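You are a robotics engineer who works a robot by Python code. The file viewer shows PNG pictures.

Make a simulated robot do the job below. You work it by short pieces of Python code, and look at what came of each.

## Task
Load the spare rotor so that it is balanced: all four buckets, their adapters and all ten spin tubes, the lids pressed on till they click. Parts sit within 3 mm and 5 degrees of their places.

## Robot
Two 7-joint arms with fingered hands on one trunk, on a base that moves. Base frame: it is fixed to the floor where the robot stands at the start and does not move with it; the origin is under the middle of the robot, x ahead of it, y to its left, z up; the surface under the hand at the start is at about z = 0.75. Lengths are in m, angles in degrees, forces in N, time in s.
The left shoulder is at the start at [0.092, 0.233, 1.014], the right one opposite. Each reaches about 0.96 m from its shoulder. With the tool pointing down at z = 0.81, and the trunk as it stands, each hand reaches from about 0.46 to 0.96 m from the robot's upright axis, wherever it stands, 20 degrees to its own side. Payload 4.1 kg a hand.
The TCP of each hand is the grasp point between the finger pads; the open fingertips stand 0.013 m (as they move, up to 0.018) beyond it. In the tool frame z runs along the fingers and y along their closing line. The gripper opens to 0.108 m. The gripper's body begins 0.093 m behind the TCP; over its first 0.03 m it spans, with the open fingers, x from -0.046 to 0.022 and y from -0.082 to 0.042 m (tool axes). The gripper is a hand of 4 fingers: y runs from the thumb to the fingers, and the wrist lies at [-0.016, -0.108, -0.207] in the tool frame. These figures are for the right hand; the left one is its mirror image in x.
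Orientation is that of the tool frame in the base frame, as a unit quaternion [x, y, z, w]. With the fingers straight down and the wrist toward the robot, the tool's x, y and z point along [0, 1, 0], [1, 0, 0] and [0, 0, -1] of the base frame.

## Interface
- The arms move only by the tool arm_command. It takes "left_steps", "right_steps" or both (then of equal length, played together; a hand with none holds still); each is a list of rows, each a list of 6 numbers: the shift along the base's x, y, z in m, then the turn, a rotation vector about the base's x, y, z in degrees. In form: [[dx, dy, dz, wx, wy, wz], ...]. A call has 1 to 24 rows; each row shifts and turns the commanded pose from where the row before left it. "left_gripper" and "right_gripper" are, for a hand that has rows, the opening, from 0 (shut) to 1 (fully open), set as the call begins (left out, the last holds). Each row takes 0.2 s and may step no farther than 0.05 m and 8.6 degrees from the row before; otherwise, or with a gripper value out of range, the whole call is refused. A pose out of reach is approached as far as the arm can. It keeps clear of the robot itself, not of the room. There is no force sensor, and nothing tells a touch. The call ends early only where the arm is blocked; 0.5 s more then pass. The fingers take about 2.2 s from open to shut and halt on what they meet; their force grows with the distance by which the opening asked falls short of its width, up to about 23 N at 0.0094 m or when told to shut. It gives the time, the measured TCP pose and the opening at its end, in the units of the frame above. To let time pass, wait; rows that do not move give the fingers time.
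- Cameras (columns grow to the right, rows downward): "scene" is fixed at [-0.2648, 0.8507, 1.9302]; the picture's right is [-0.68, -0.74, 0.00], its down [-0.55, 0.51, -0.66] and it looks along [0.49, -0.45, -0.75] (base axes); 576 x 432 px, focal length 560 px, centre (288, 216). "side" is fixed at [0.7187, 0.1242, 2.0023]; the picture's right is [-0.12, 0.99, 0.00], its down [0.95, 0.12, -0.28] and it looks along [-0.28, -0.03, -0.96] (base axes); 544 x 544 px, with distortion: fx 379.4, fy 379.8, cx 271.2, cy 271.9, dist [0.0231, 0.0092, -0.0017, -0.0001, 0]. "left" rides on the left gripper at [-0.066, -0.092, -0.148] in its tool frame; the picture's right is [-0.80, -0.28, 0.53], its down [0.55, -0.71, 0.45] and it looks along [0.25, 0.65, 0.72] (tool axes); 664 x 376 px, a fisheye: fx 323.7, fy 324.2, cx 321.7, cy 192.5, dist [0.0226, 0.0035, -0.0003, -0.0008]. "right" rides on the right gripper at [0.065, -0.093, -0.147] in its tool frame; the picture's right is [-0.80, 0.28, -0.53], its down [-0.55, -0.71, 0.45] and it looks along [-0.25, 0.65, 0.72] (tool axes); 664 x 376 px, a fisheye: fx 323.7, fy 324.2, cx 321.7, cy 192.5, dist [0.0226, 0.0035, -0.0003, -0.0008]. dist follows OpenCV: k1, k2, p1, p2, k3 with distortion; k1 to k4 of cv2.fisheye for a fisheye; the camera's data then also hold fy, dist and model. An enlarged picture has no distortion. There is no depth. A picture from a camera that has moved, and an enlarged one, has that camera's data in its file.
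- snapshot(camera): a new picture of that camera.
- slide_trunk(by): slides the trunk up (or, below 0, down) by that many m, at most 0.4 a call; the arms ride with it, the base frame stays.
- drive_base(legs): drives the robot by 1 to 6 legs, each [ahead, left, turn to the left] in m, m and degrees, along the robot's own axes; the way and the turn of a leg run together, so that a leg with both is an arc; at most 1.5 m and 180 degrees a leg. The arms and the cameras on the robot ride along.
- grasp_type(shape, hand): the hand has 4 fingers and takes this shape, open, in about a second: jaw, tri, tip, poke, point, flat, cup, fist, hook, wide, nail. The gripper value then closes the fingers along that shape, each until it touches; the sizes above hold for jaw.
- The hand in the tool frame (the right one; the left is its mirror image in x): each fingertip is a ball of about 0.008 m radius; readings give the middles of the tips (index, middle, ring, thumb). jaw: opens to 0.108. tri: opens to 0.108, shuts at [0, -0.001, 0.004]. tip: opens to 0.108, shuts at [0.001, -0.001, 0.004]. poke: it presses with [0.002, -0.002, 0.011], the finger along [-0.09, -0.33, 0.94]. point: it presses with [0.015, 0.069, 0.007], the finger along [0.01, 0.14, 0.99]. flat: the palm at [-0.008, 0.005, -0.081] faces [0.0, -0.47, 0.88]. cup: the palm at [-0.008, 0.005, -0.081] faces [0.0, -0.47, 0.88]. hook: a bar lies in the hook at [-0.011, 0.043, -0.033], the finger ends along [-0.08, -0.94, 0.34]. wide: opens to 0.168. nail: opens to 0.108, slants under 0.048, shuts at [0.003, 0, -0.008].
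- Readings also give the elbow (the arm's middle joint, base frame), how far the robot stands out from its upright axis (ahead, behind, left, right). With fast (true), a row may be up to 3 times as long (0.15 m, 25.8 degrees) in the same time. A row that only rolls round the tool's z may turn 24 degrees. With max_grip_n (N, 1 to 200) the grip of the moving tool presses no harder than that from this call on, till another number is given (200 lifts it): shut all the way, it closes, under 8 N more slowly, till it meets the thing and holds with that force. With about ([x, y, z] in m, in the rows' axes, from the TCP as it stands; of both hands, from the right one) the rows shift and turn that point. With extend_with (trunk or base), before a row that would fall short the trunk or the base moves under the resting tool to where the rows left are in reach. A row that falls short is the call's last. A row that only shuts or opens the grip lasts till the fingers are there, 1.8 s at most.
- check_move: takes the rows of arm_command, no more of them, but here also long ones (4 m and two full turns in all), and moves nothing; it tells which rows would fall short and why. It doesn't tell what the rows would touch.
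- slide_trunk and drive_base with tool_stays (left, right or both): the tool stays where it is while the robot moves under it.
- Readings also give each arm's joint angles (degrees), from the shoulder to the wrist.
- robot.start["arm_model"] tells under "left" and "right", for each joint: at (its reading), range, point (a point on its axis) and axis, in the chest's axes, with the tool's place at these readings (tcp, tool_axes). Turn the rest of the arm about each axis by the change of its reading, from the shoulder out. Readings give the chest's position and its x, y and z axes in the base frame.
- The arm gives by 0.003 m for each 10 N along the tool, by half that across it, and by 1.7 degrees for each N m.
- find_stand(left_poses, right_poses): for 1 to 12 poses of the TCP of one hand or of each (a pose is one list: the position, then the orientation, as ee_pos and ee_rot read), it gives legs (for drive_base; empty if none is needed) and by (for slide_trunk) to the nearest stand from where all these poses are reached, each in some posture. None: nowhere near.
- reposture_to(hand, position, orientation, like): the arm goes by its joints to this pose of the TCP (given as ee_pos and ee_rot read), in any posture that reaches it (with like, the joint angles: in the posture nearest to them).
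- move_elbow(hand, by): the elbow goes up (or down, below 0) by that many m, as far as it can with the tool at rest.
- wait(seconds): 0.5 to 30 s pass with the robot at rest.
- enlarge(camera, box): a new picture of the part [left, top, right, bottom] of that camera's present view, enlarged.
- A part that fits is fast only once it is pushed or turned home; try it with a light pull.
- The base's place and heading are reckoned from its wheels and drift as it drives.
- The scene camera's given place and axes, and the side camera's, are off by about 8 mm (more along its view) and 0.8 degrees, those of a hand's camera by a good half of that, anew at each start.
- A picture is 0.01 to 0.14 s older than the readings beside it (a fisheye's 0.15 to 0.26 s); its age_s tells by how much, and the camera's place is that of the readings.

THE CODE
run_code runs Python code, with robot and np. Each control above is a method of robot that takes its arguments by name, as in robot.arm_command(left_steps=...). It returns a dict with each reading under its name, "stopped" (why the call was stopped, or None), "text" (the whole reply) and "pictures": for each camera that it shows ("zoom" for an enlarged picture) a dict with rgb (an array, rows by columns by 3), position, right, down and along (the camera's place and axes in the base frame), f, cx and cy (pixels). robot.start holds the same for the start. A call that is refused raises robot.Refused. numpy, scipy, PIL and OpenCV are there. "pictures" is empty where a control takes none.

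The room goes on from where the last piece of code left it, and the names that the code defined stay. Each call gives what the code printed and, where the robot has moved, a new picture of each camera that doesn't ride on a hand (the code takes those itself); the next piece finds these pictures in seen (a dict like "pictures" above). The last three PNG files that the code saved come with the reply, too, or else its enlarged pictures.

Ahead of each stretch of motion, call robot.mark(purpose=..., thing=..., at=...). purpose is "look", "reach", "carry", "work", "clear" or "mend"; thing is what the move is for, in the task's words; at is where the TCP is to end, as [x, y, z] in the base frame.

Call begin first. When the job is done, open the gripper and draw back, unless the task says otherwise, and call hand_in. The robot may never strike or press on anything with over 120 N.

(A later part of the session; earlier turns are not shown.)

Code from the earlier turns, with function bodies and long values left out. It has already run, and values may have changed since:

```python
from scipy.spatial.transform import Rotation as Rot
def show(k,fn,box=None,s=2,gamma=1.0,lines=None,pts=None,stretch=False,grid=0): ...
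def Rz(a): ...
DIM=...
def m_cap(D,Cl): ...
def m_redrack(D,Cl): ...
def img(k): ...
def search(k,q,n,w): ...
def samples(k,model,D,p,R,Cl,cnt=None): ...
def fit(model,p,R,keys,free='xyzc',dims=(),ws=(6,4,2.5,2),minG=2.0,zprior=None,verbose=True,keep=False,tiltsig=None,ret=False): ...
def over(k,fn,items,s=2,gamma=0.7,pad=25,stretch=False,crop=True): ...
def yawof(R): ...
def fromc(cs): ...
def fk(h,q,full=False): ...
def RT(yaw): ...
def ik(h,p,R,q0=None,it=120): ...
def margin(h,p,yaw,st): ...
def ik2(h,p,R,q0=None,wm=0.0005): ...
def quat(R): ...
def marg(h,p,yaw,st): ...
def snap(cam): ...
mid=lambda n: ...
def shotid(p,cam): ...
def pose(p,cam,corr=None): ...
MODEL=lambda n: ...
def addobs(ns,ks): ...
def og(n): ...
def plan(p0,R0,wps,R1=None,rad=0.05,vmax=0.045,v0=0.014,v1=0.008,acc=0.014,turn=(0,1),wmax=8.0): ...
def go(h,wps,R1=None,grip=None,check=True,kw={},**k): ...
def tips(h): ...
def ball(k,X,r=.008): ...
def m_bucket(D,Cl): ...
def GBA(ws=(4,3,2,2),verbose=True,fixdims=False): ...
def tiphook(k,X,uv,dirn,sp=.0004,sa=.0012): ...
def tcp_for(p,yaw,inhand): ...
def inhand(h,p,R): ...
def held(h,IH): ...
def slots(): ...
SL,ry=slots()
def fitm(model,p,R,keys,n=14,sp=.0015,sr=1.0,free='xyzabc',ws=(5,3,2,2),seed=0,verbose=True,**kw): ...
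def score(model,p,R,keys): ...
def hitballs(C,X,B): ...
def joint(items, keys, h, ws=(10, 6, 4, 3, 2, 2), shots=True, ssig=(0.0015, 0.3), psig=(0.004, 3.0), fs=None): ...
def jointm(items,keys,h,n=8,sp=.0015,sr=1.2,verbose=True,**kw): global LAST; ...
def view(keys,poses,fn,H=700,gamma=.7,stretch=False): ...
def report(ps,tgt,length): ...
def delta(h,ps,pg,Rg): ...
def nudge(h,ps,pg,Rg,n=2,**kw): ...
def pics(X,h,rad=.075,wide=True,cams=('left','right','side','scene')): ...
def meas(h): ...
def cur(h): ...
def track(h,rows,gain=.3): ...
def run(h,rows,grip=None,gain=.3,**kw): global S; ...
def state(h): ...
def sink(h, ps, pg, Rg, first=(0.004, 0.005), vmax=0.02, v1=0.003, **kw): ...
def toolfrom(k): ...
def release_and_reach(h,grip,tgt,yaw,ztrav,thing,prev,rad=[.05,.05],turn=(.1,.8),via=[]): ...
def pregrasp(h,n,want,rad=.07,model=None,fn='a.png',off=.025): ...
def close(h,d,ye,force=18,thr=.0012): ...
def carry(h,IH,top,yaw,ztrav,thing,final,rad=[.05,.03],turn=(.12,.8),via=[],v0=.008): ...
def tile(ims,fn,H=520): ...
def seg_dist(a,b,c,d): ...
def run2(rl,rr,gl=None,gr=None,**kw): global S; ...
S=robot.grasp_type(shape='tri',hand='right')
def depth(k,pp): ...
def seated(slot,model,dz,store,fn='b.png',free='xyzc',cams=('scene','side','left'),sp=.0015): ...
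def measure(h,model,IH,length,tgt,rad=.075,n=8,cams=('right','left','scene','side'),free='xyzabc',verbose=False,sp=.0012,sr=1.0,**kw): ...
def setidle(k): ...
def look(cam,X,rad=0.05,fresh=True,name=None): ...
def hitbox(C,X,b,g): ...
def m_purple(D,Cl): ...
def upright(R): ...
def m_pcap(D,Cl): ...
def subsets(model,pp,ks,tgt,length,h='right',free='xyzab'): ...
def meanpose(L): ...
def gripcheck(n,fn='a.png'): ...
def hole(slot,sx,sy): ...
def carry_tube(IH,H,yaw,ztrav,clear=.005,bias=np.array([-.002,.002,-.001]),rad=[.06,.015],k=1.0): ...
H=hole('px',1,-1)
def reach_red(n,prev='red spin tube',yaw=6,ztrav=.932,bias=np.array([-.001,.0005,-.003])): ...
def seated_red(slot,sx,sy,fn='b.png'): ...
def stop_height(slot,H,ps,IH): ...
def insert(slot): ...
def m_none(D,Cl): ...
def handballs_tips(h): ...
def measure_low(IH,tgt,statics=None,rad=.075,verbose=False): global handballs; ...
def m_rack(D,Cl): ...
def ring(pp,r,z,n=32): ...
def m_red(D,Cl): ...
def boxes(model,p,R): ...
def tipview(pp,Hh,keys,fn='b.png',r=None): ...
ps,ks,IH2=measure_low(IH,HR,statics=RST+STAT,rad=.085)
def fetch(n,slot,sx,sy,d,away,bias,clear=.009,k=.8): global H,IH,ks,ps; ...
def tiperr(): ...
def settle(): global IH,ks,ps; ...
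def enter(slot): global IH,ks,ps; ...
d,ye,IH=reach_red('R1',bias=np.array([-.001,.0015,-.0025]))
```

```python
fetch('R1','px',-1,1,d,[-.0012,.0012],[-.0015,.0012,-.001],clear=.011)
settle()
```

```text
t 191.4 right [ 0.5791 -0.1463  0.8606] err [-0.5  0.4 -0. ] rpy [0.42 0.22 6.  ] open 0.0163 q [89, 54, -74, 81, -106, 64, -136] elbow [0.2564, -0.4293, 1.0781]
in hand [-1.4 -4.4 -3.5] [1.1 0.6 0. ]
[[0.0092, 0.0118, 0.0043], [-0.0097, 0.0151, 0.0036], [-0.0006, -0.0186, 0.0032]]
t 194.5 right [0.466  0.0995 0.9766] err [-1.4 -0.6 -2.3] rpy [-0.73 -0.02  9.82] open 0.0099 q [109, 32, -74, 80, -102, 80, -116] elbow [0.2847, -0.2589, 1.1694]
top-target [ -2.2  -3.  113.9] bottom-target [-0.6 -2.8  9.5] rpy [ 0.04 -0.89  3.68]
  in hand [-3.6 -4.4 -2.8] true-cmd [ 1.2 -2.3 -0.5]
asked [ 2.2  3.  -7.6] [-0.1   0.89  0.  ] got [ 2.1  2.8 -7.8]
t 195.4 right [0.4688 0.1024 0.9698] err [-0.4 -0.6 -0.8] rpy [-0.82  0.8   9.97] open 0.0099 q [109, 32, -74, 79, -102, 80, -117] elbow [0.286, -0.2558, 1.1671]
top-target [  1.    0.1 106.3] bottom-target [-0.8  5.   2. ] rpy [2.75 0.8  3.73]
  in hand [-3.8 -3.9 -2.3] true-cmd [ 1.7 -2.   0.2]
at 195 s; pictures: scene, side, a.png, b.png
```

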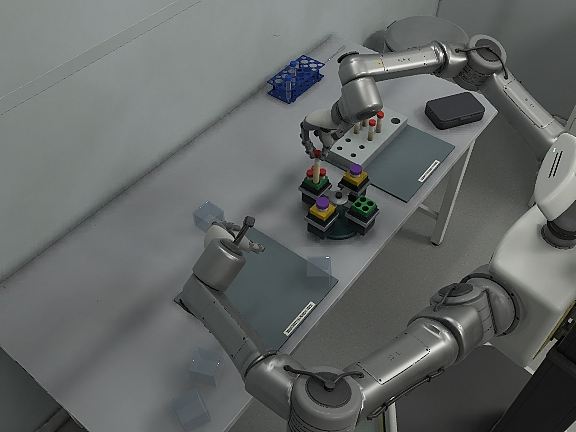

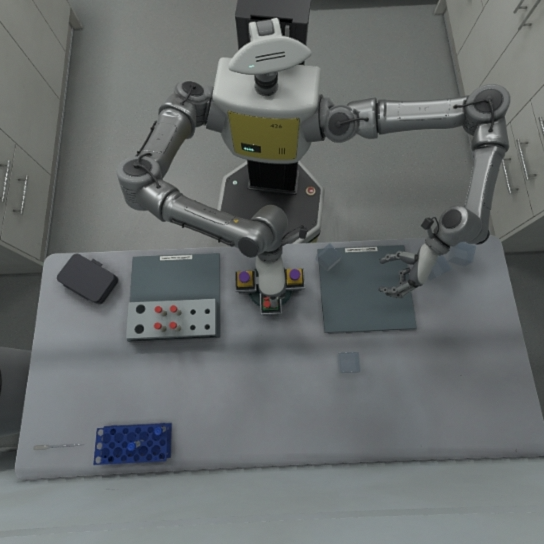

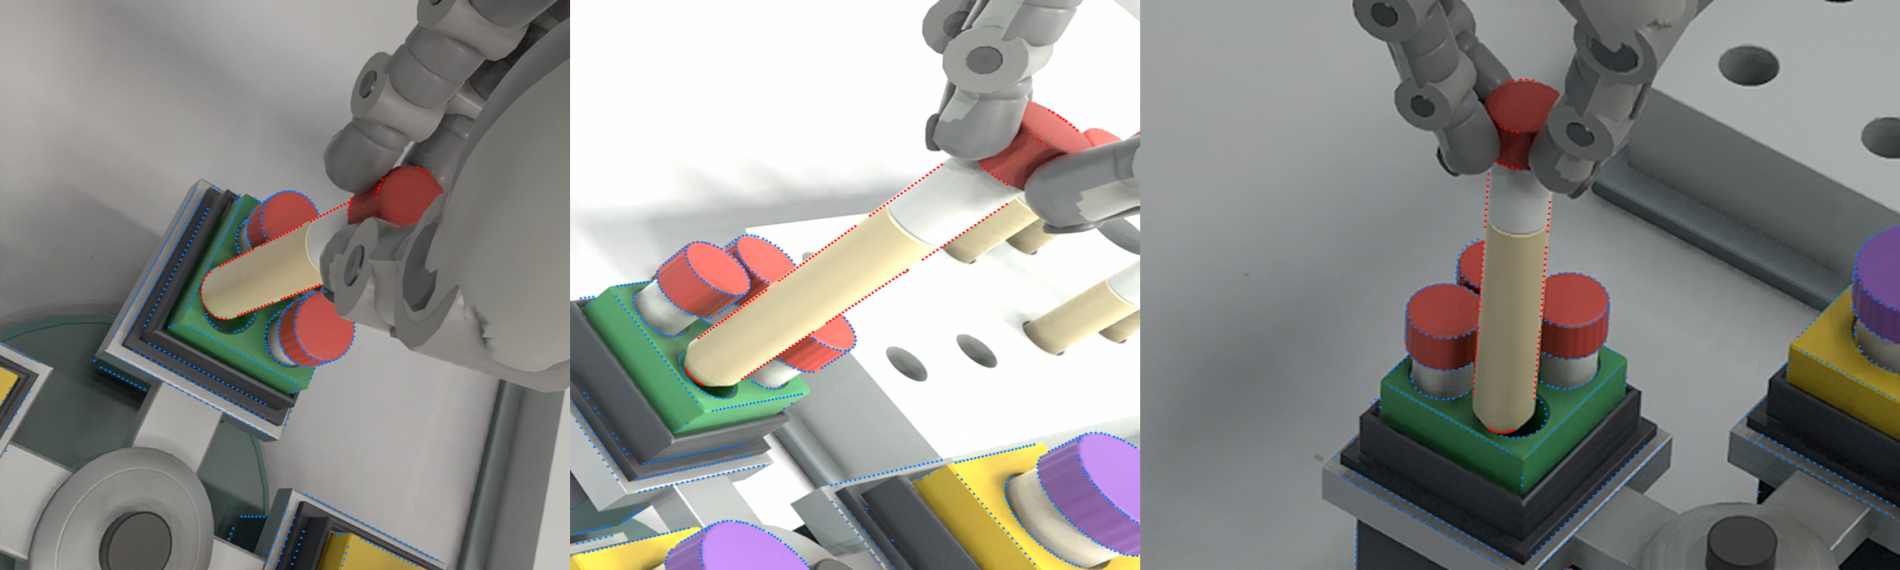

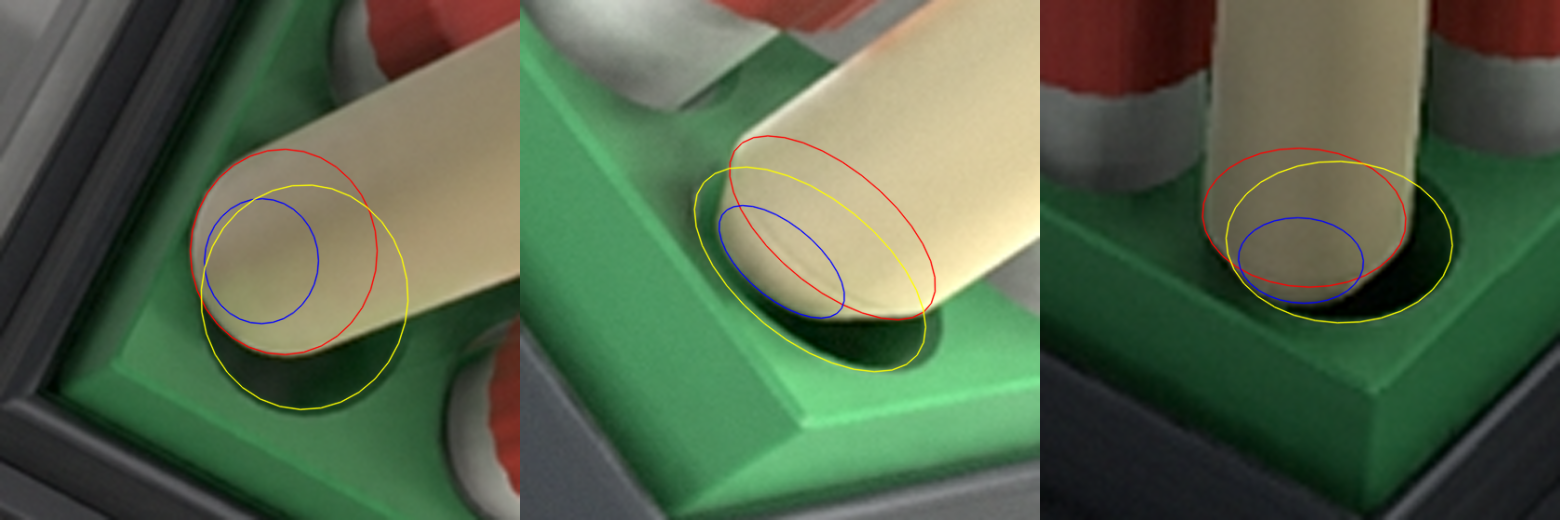

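```python
print(S['right_fingertips'])
prev=['%s_%d'%(k.split('_')[0],int(k.split('_')[1])-6) for k in ks]; print(prev)
pp=(H+np.array([-2.2,-3,113.9])/1000,Rot.from_euler('xyz',[.04,-.89,3.68],degrees=True).as_matrix())
tile([over(k,None,[(m_red,*pp)],crop=False,s=1) for k in prev[:3]],'a.png',600)
```

```text
[[0.009, 0.0051, 0.0034], [-0.0104, 0.0136, 0.004], [-0.0265, -0.0037, -0.0708], [-0.0006, -0.0164, 0.0032]]
['r_281', 'l_282', 'sc_283', 'si_284', 'r_285', 'l_286']
at 195 s; pictures: a.png
```

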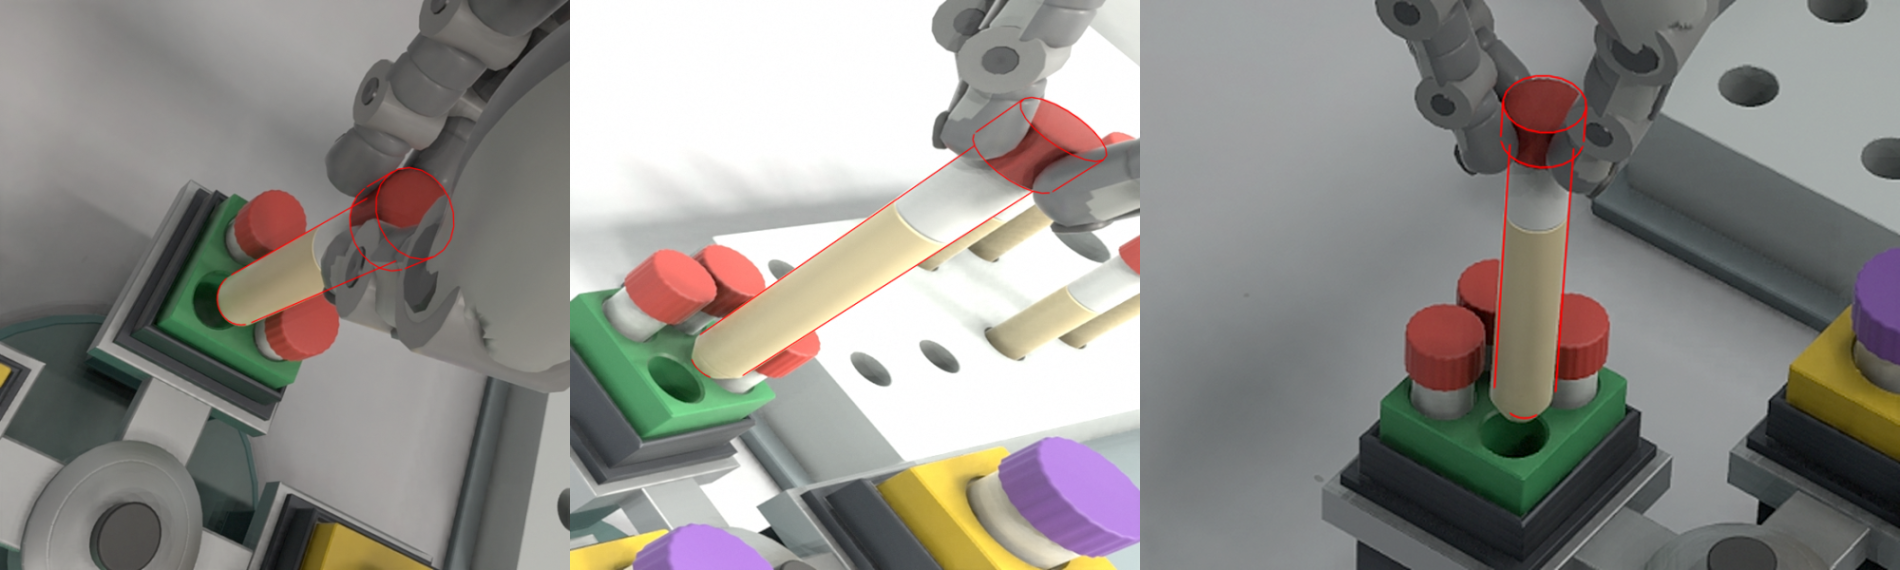

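```python
def settle(hgt=.002,n=2):
    global ps,ks,IH
    nudge('right',ps[0],H+[0,0,DIM['tl']+hgt],upright(ps[0][1]),n=n); state('right'); print(S['right_fingertips'])
    ps,ks,IH=measure('right',m_red,IH,DIM['tl'],H,free='xyzab',n=12,sr=1.5,sp=.001,rad=.07)
    view(ks[:3],ps,'a.png'); tipview(ps[0],H,ks[:3])
settle(.0005)
```

```text
asked [-0.9 -0.2 -1.6] [-2.69 -0.98 -0.  ] got [-1.  -0.5 -2.1]
t 196.3 right [0.4679 0.1016 0.9671] err [-0.2 -1.  -1.6] rpy [-3.41  0.13  9.74] open 0.0099 q [110, 31, -75, 79, -102, 82, -117] elbow [0.2861, -0.247, 1.1694]
[[0.009, 0.0051, 0.0034], [-0.0104, 0.0136, 0.004], [-0.0265, -0.0037, -0.0708], [-0.0006, -0.0164, 0.0032]]
top-target [  0.3  -0.5 104.5] bottom-target [ 1.4 -0.7  0.1] rpy [-0.15 -0.58  3.72]
  in hand [-4.2 -4.2 -2.3] true-cmd [ 2.4 -1.7  0.4]
at 196 s; pictures: scene, side, a.png, b.png
```

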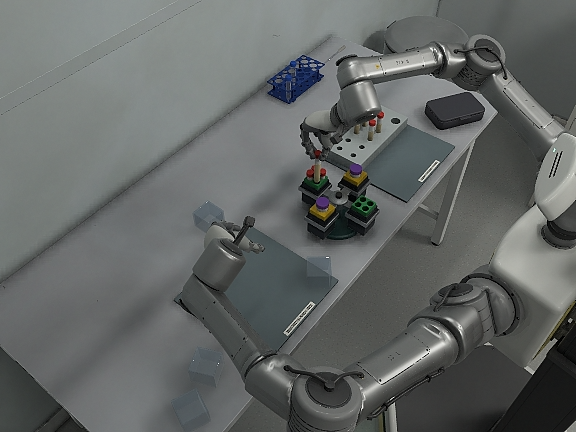

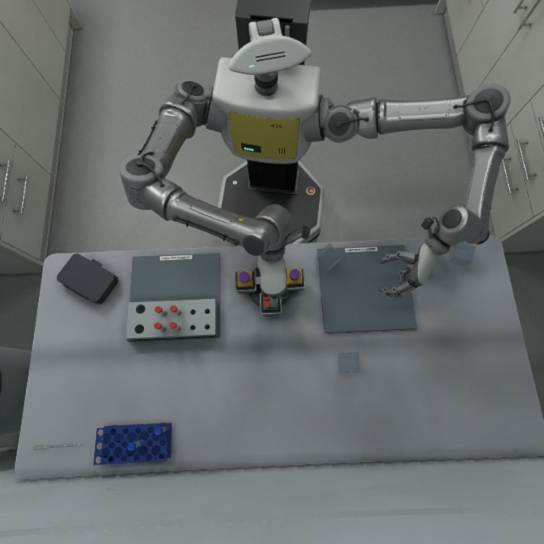

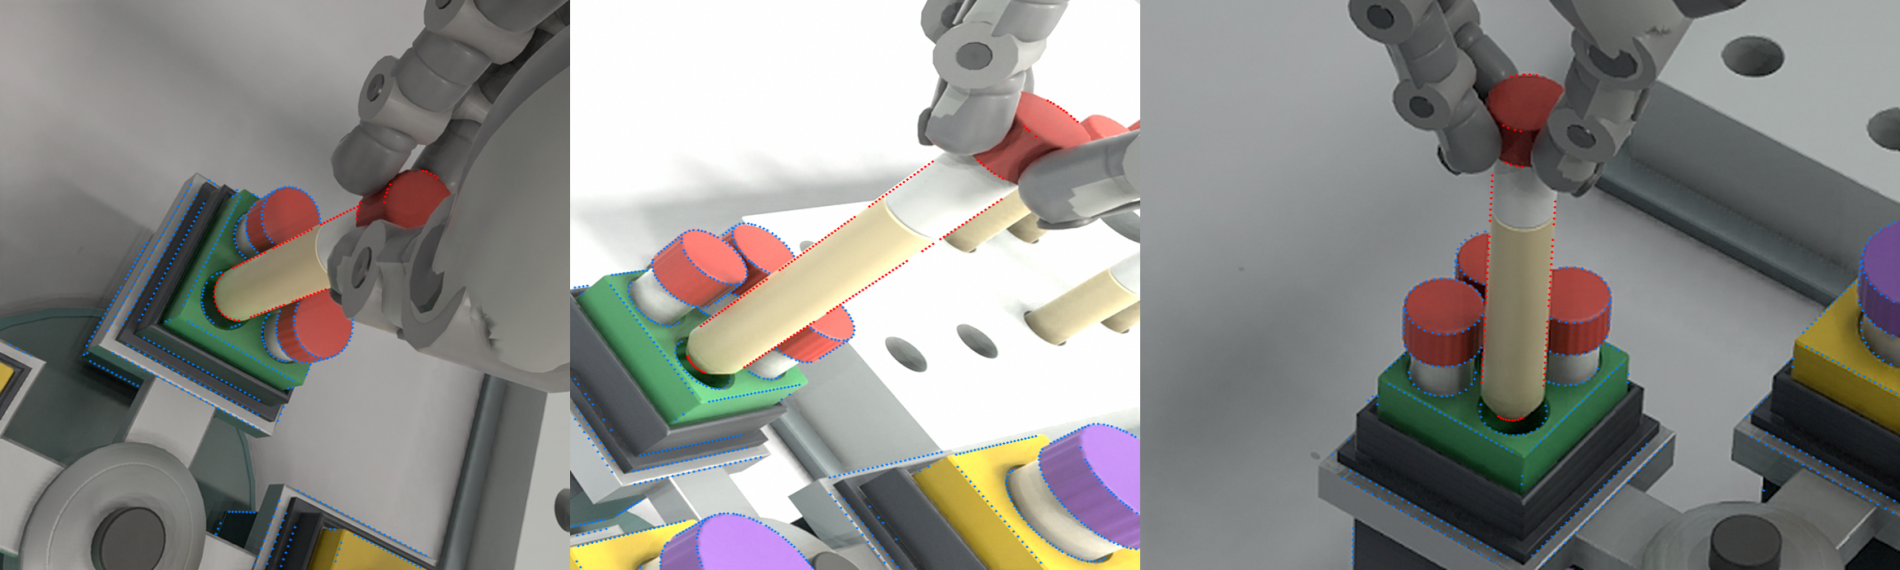

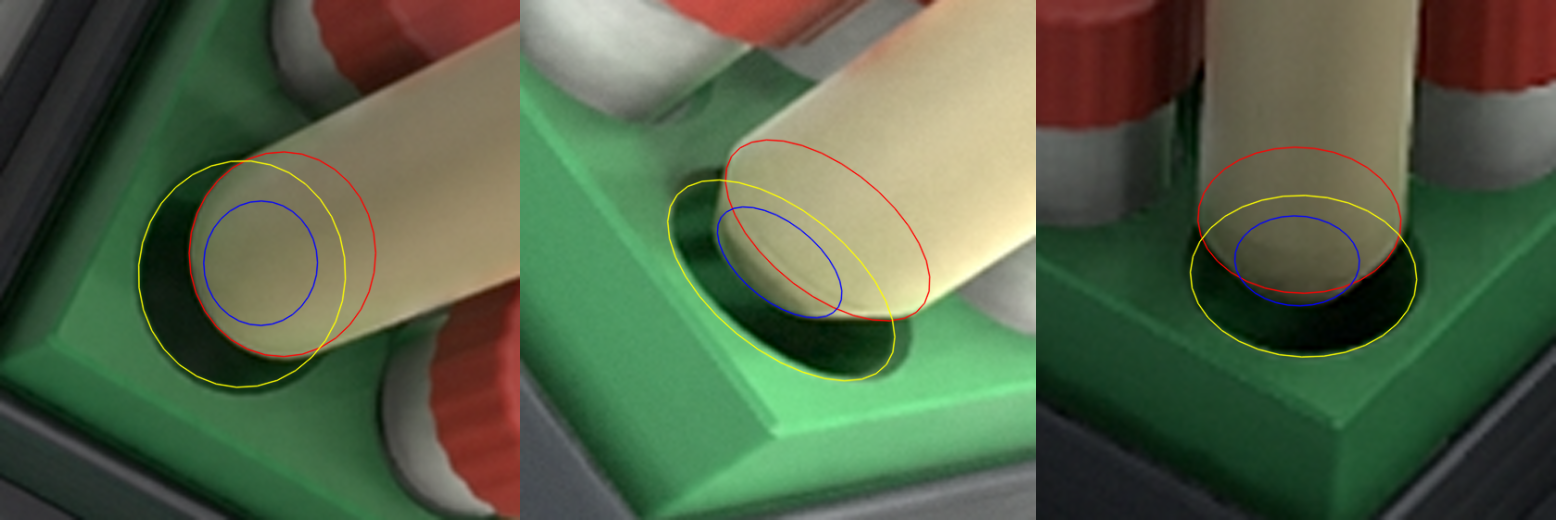

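```python
enter('px')
```

```text
top-target [-0.5  0.5 98. ] bottom-target [ 0.5  0.4 -6.4] rpy [-0.1  -0.56  3.74]
  in hand [-4.1 -4.  -2.2] true-cmd [ 2.4 -1.4  1. ]
stop at 0.038800000000000015
t 199.1 right [0.4684 0.1041 0.9008] err [ 1.   1.6 -1.2] rpy [-3.41  0.13  9.9 ] open 0.0105 q [105, 29, -78, 83, -107, 78, -112] elbow [0.2977, -0.2481, 1.1416]
at 199 s; pictures: scene, side, b.png, a.png
```

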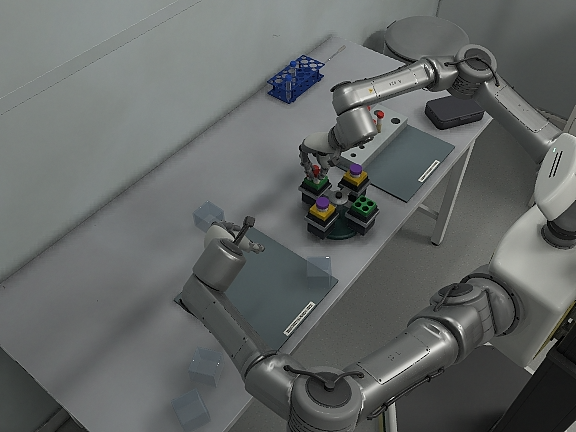

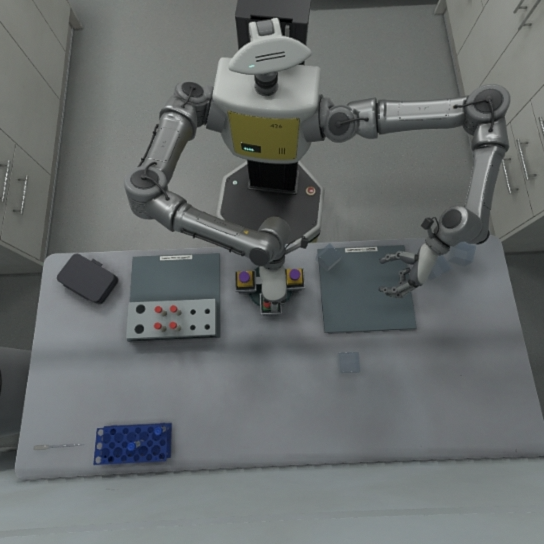

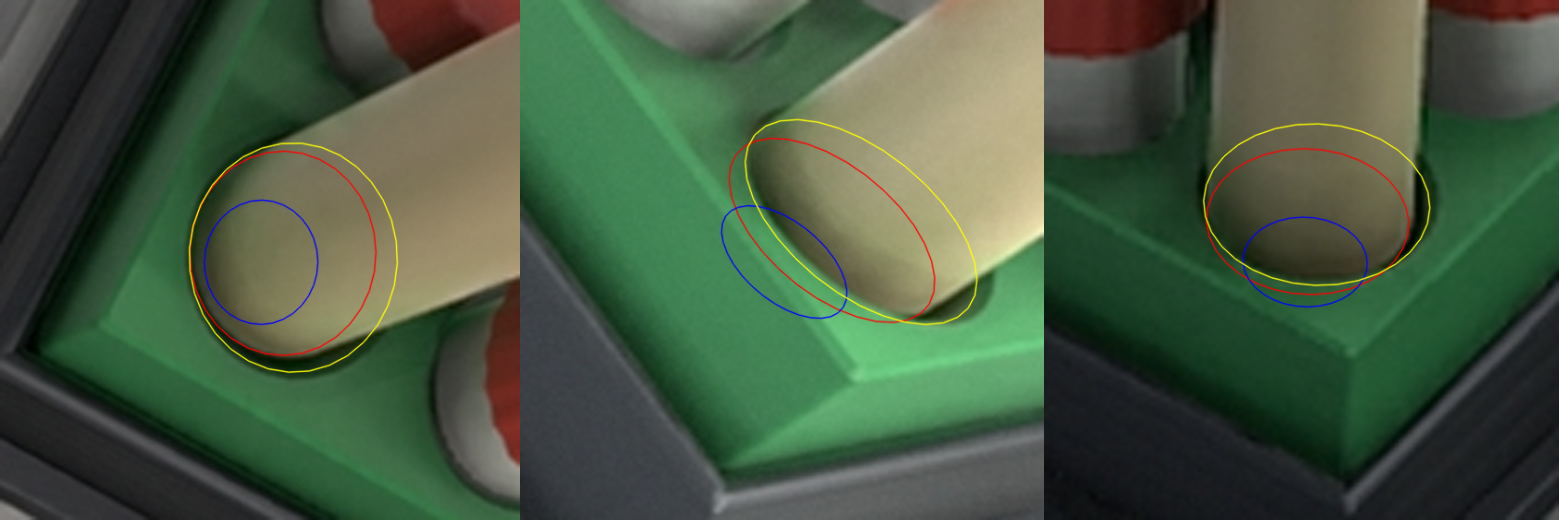

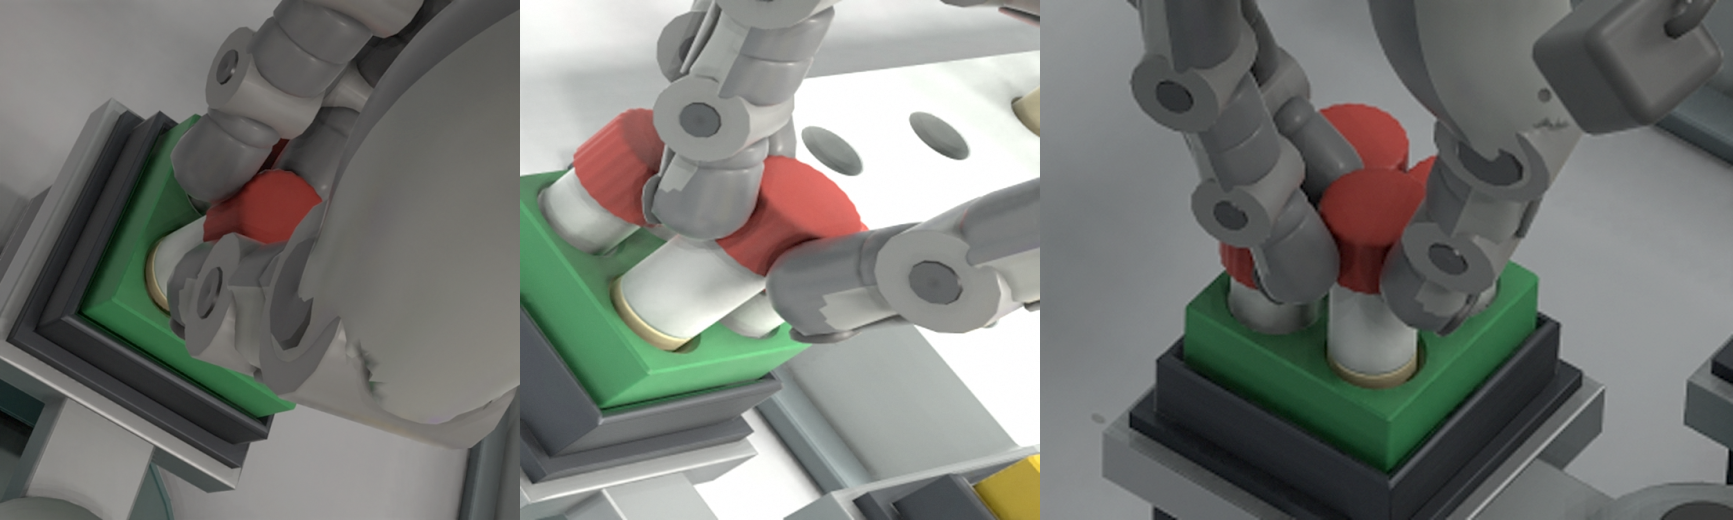

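```python
WR=np.array([.0005,-.003,-.0008])
d,ye,IH=reach_red('R6',bias=np.array([-.001,.001,-.0025]))
seated_red('px',-1,1)
```

```text
!! reading minus command [-1.4 -1.6  2.6] [-0.3 -0.   0. ]
t 203.6 right [ 0.5378 -0.2026  0.8643] err [-1.4 -1.6  2.6] rpy [-0.32  0.02  6.  ] open 0.0342 q [88, 65, -76, 91, -104, 63, -135] elbow [0.2131, -0.4857, 1.089]
seen-model [0.3 1.7 0.6] in tool [ 2.  -2.2 -1.4] yaw err -11.8
adapter moved [0.2 0.1 0. ] -0.41
cap over hole [-0.1 -0.4 23.5]
at 204 s; pictures: scene, side, a.png, b.png
```

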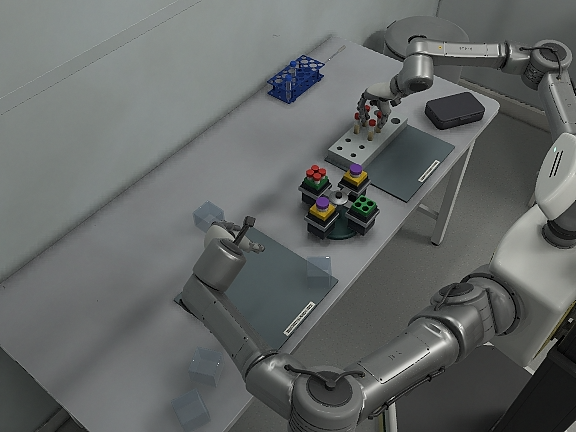

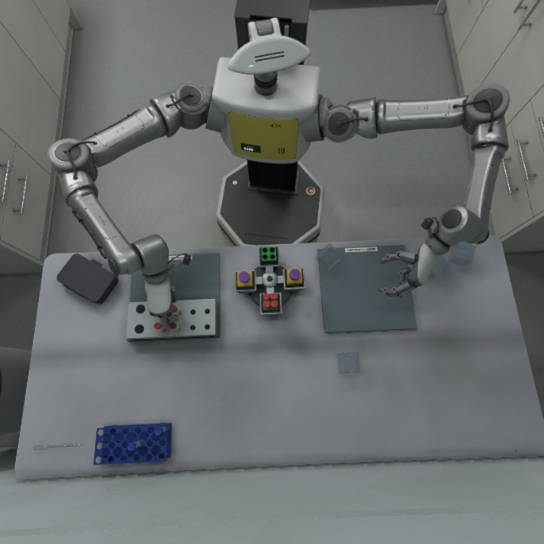

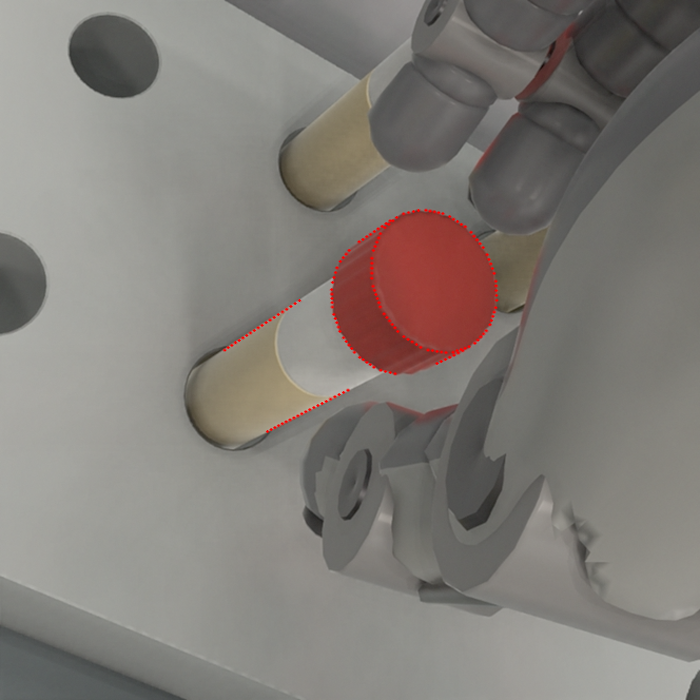

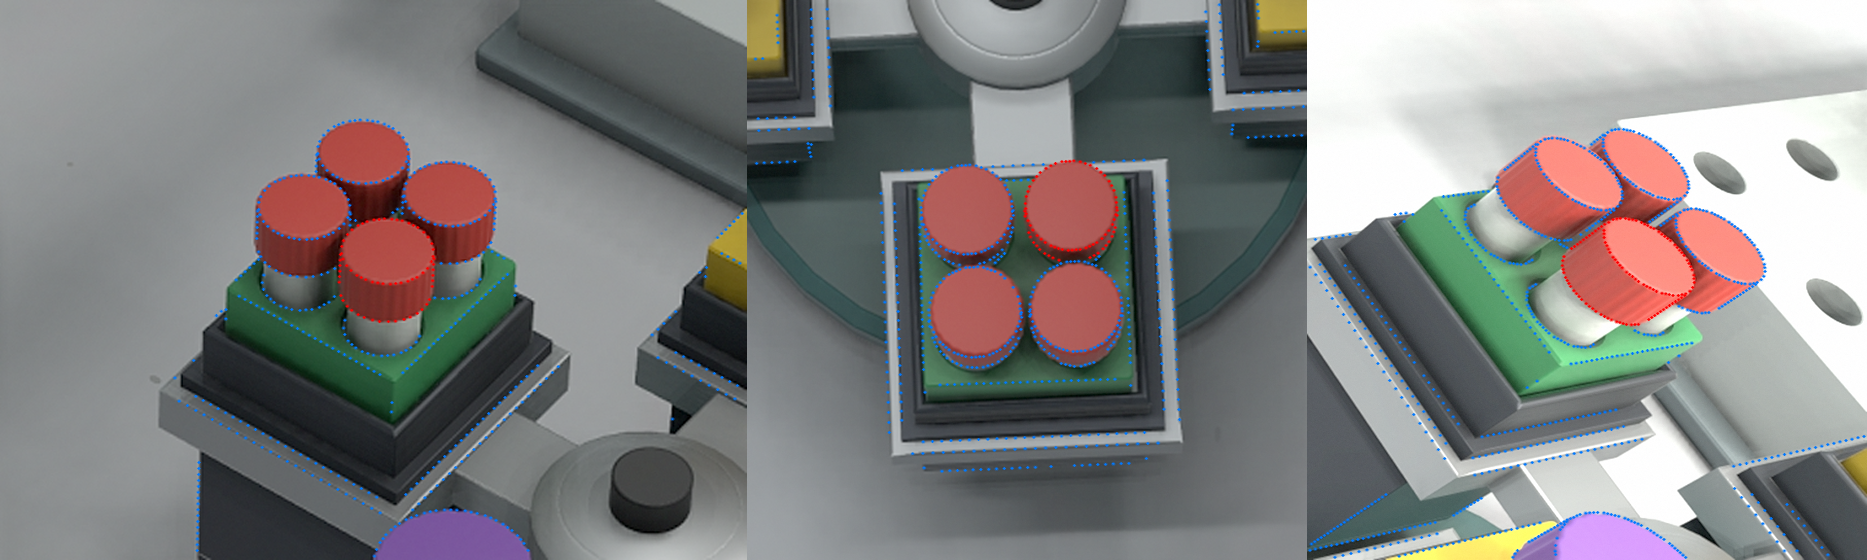

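```python
fetch('R6','mx',1,-1,d,[0,0],[-.0025,.001,-.001],clear=.007,k=.6)
settle(.001)
```

```text
t 205.0 right [ 0.5379 -0.2025  0.8644] err [-0.9 -1.   1.9] rpy [-0.32  0.02  6.  ] open 0.0126 q [88, 65, -76, 91, -104, 63, -135] elbow [0.2131, -0.4857, 1.089]
in hand [ 1.1 -5.  -1. ] [1.3 0.2 0. ]
[[0.0102, 0.0116, 0.0036], [-0.0093, 0.0146, 0.0037], [0.0002, -0.0179, 0.0033]]
t 208.3 right [0.3411 0.0538 0.9774] err [-0.6 -0.1  1.1] rpy [-1.38  0.04  9.65] open 0.0122 q [113, 41, -73, 106, -98, 86, -99] elbow [0.2572, -0.3057, 1.2058]
top-target [  1.    1.  112.8] bottom-target [ 0.4 -2.1  8.5] rpy [-1.7   0.46  3.64]
  in hand [ 1.8 -2.8 -1.8] true-cmd [ 2.9 -1.1  1.3]
asked [-1.  -0.9 -7.4] [ 1.73 -0.35 -0.  ] got [-0.6 -0.9 -7.2]
t 208.9 right [0.3419 0.0531 0.9701] err [1.4 0.1 0.9] rpy [ 0.25 -0.83  9.65] open 0.0122 q [112, 42, -73, 108, -99, 85, -97] elbow [0.2587, -0.3158, 1.1989]
[[0.0095, 0.0111, 0.0048], [-0.0091, 0.0133, 0.0035], [-0.0274, -0.0054, -0.0711], [-0.0009, -0.0153, 0.0022]]
top-target [  0.6  -0.1 106.7] bottom-target [ 0.6 -1.   2.3] rpy [-0.49  0.04  3.73]
  in hand [ 1.5 -2.7 -1.3] true-cmd [ 3.  -1.1  2.8]
at 209 s; pictures: scene, side, a.png, b.png
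```

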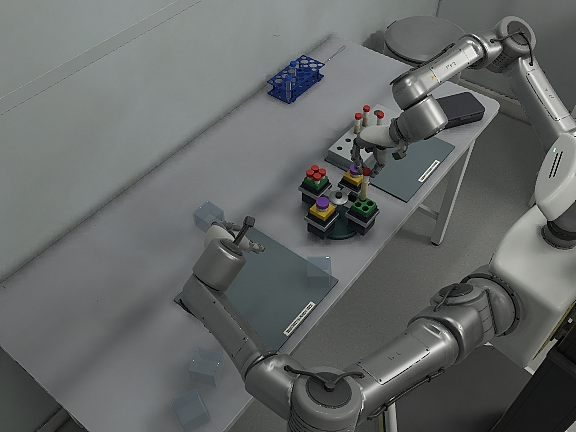

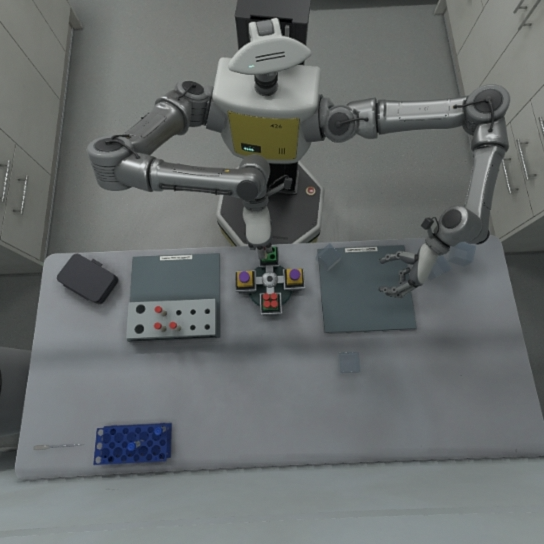

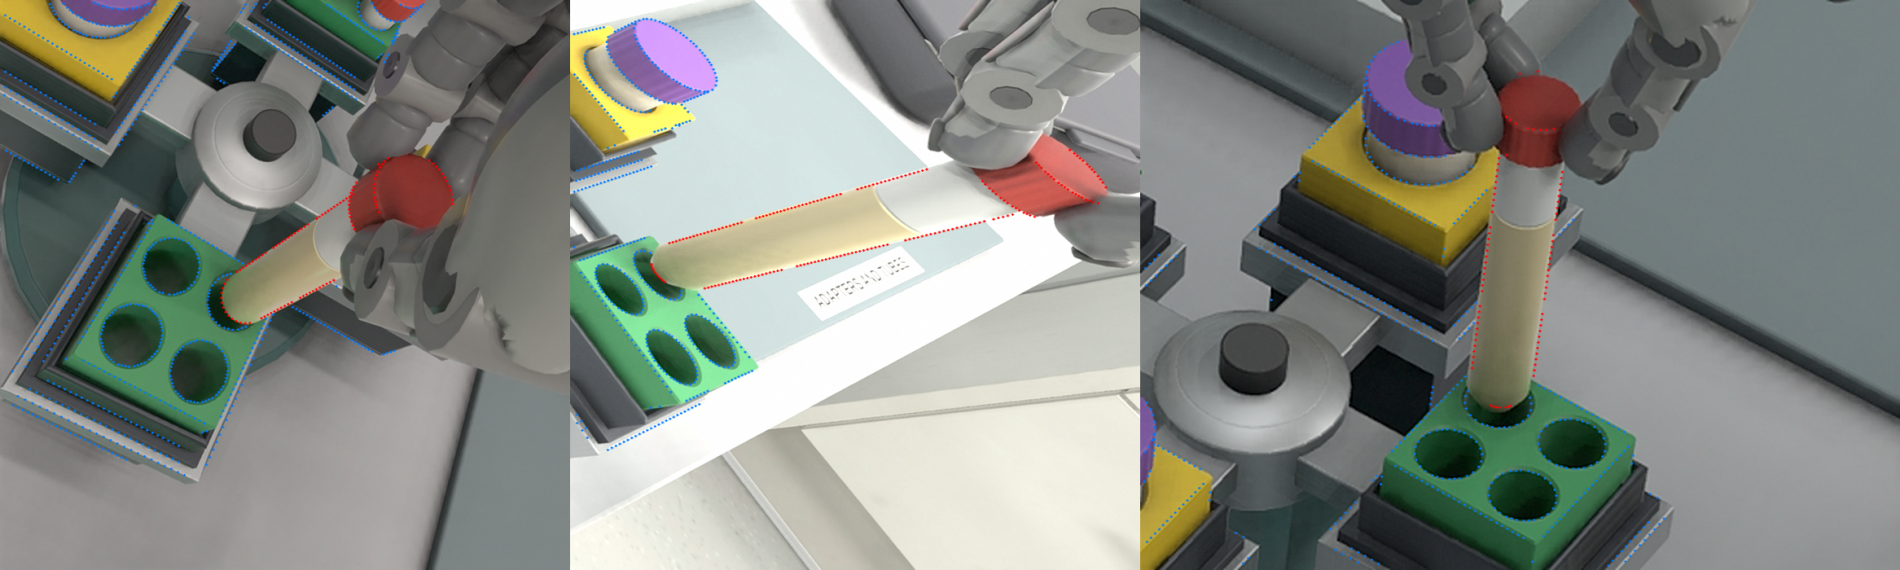

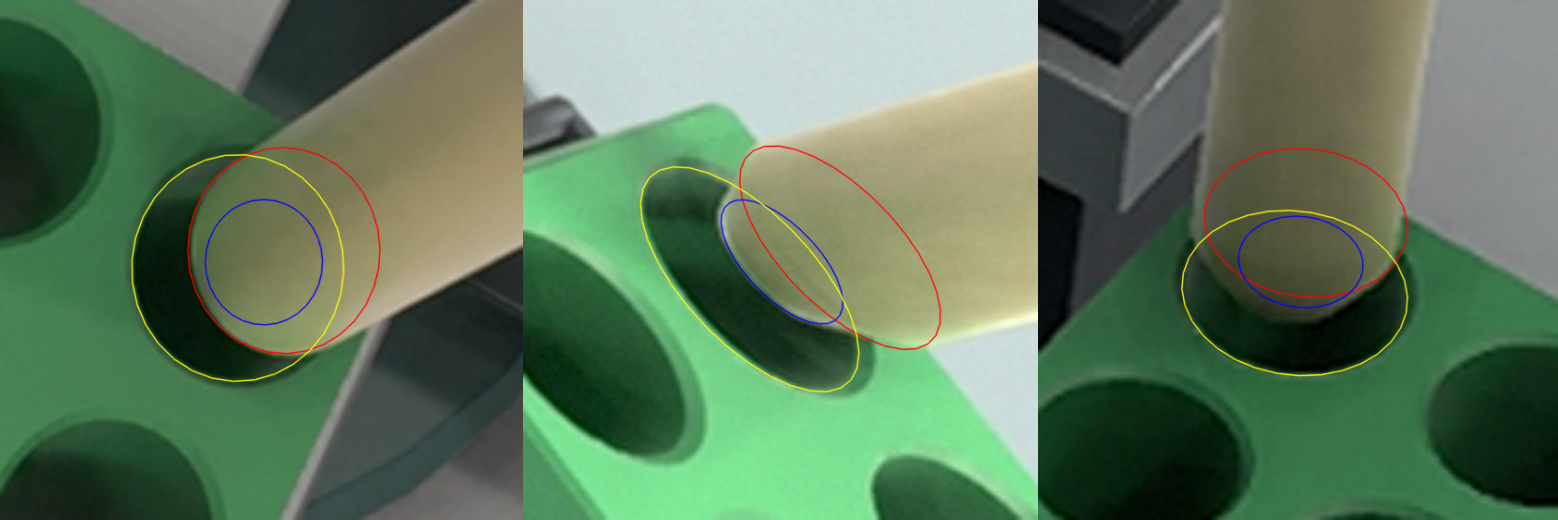

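```python
ps[0]=(ps[0][0]+np.array([0,.0004,-.0007]),ps[0][1])
enter('mx')
```

```text
top-target [-1.3  1.1 96.5] bottom-target [-0.8  0.9 -7.9] rpy [-0.11 -0.25  3.68]
  in hand [ 1.7 -3.1 -1.7] true-cmd [ 1.9 -0.3  1.1]
stop at 0.0238
t 211.7 right [0.3406 0.0526 0.8875] err [-0.8 -0.  -0.4] rpy [ 0.5  -0.78  9.81] open 0.0122 q [107, 39, -78, 113, -108, 81, -89] elbow [0.2775, -0.3059, 1.1602]
at 212 s; pictures: scene, side, b.png, a.png
```

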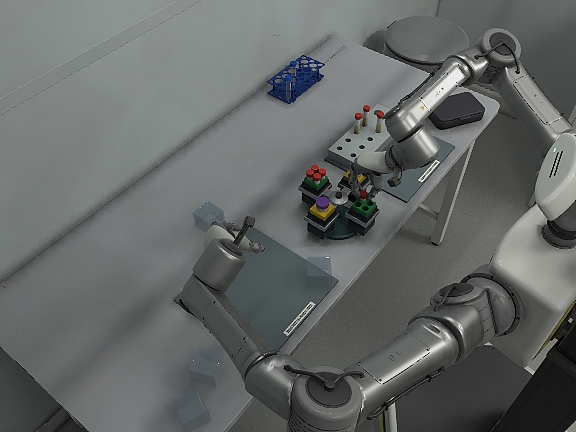

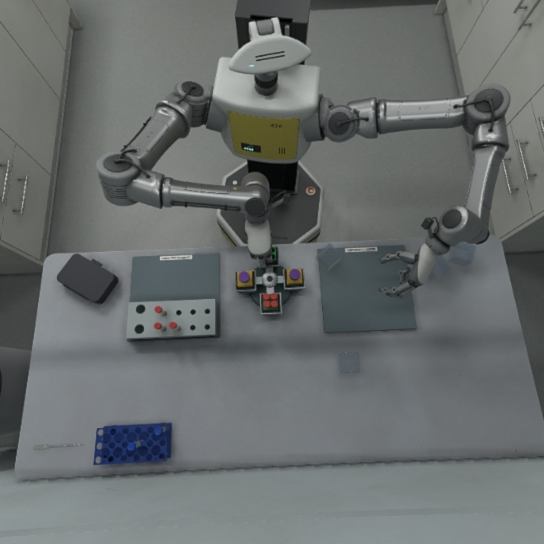

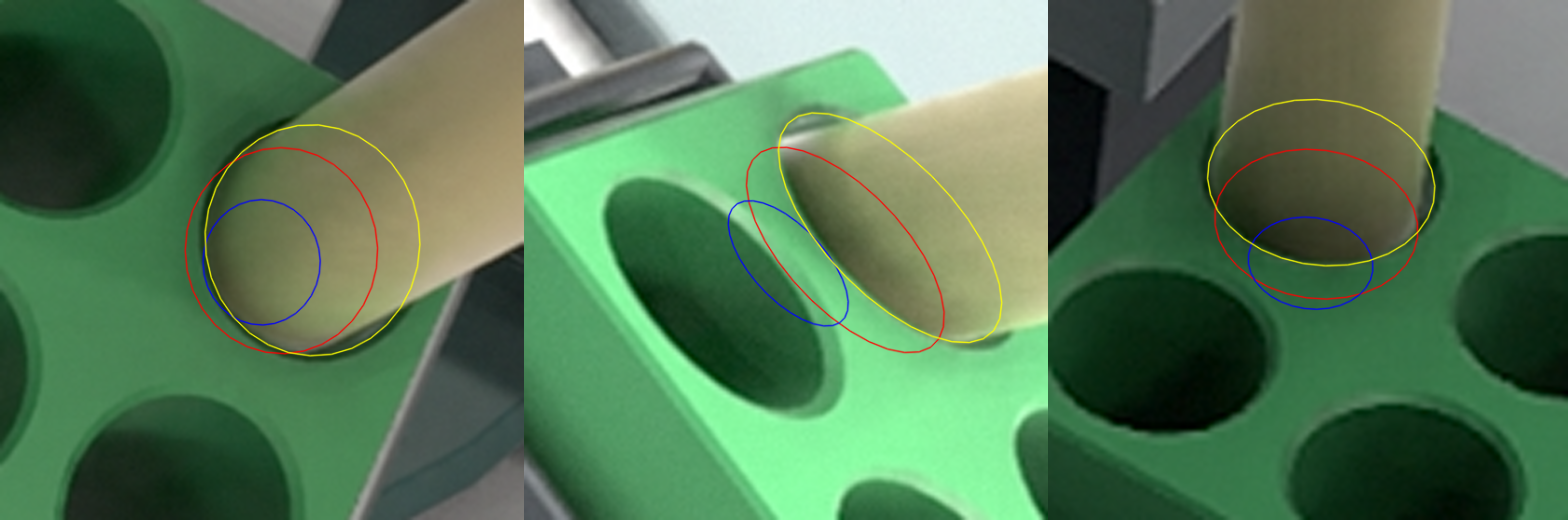

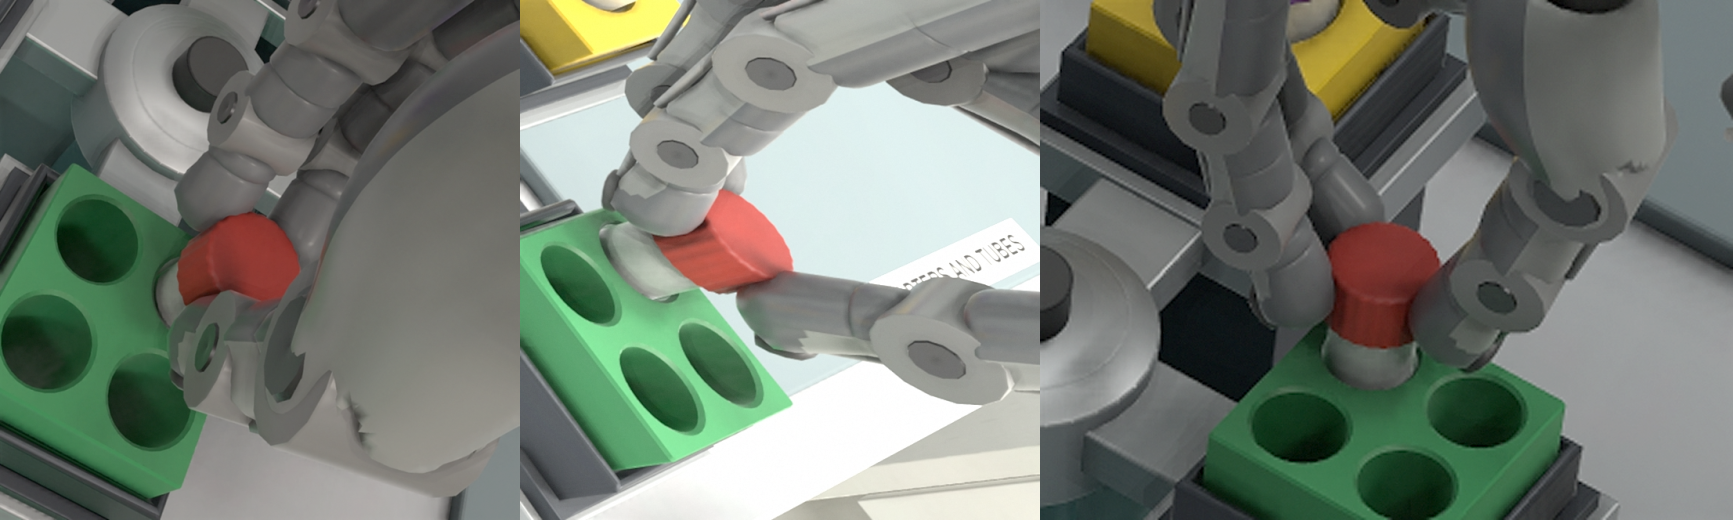

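```python
def nudge(h,ps,pg,Rg,n=2,**kw):
    d,w=delta(h,ps,pg,Rg)
    run(h,[[*map(float,d*f),*map(float,w*f)] for f in(.55,.35,.09,.01)],**kw); print('asked',(d*1000).round(1),w.round(2))
d,ye,IH=reach_red('R2',ztrav=.936,bias=np.array([-.001,.0015,-.0025]))
seated_red('mx',1,-1)
```

```text
t 216.4 right [ 0.5878 -0.1916  0.861 ] err [-0.4  0.5 -0.8] rpy [-0.49 -0.14  6.  ] open 0.0365 q [90, 59, -78, 79, -102, 60, -141] elbow [0.2378, -0.4518, 1.0875]
seen-model [-0.7  1.  -0.4] in tool [ 0.2 -2.7 -2. ] yaw err -3.1
adapter moved [-0.1 -0.2  0. ] 0.18
cap over hole [ 0.1  0.6 23.2]
at 216 s; pictures: scene, side, a.png, b.png
```

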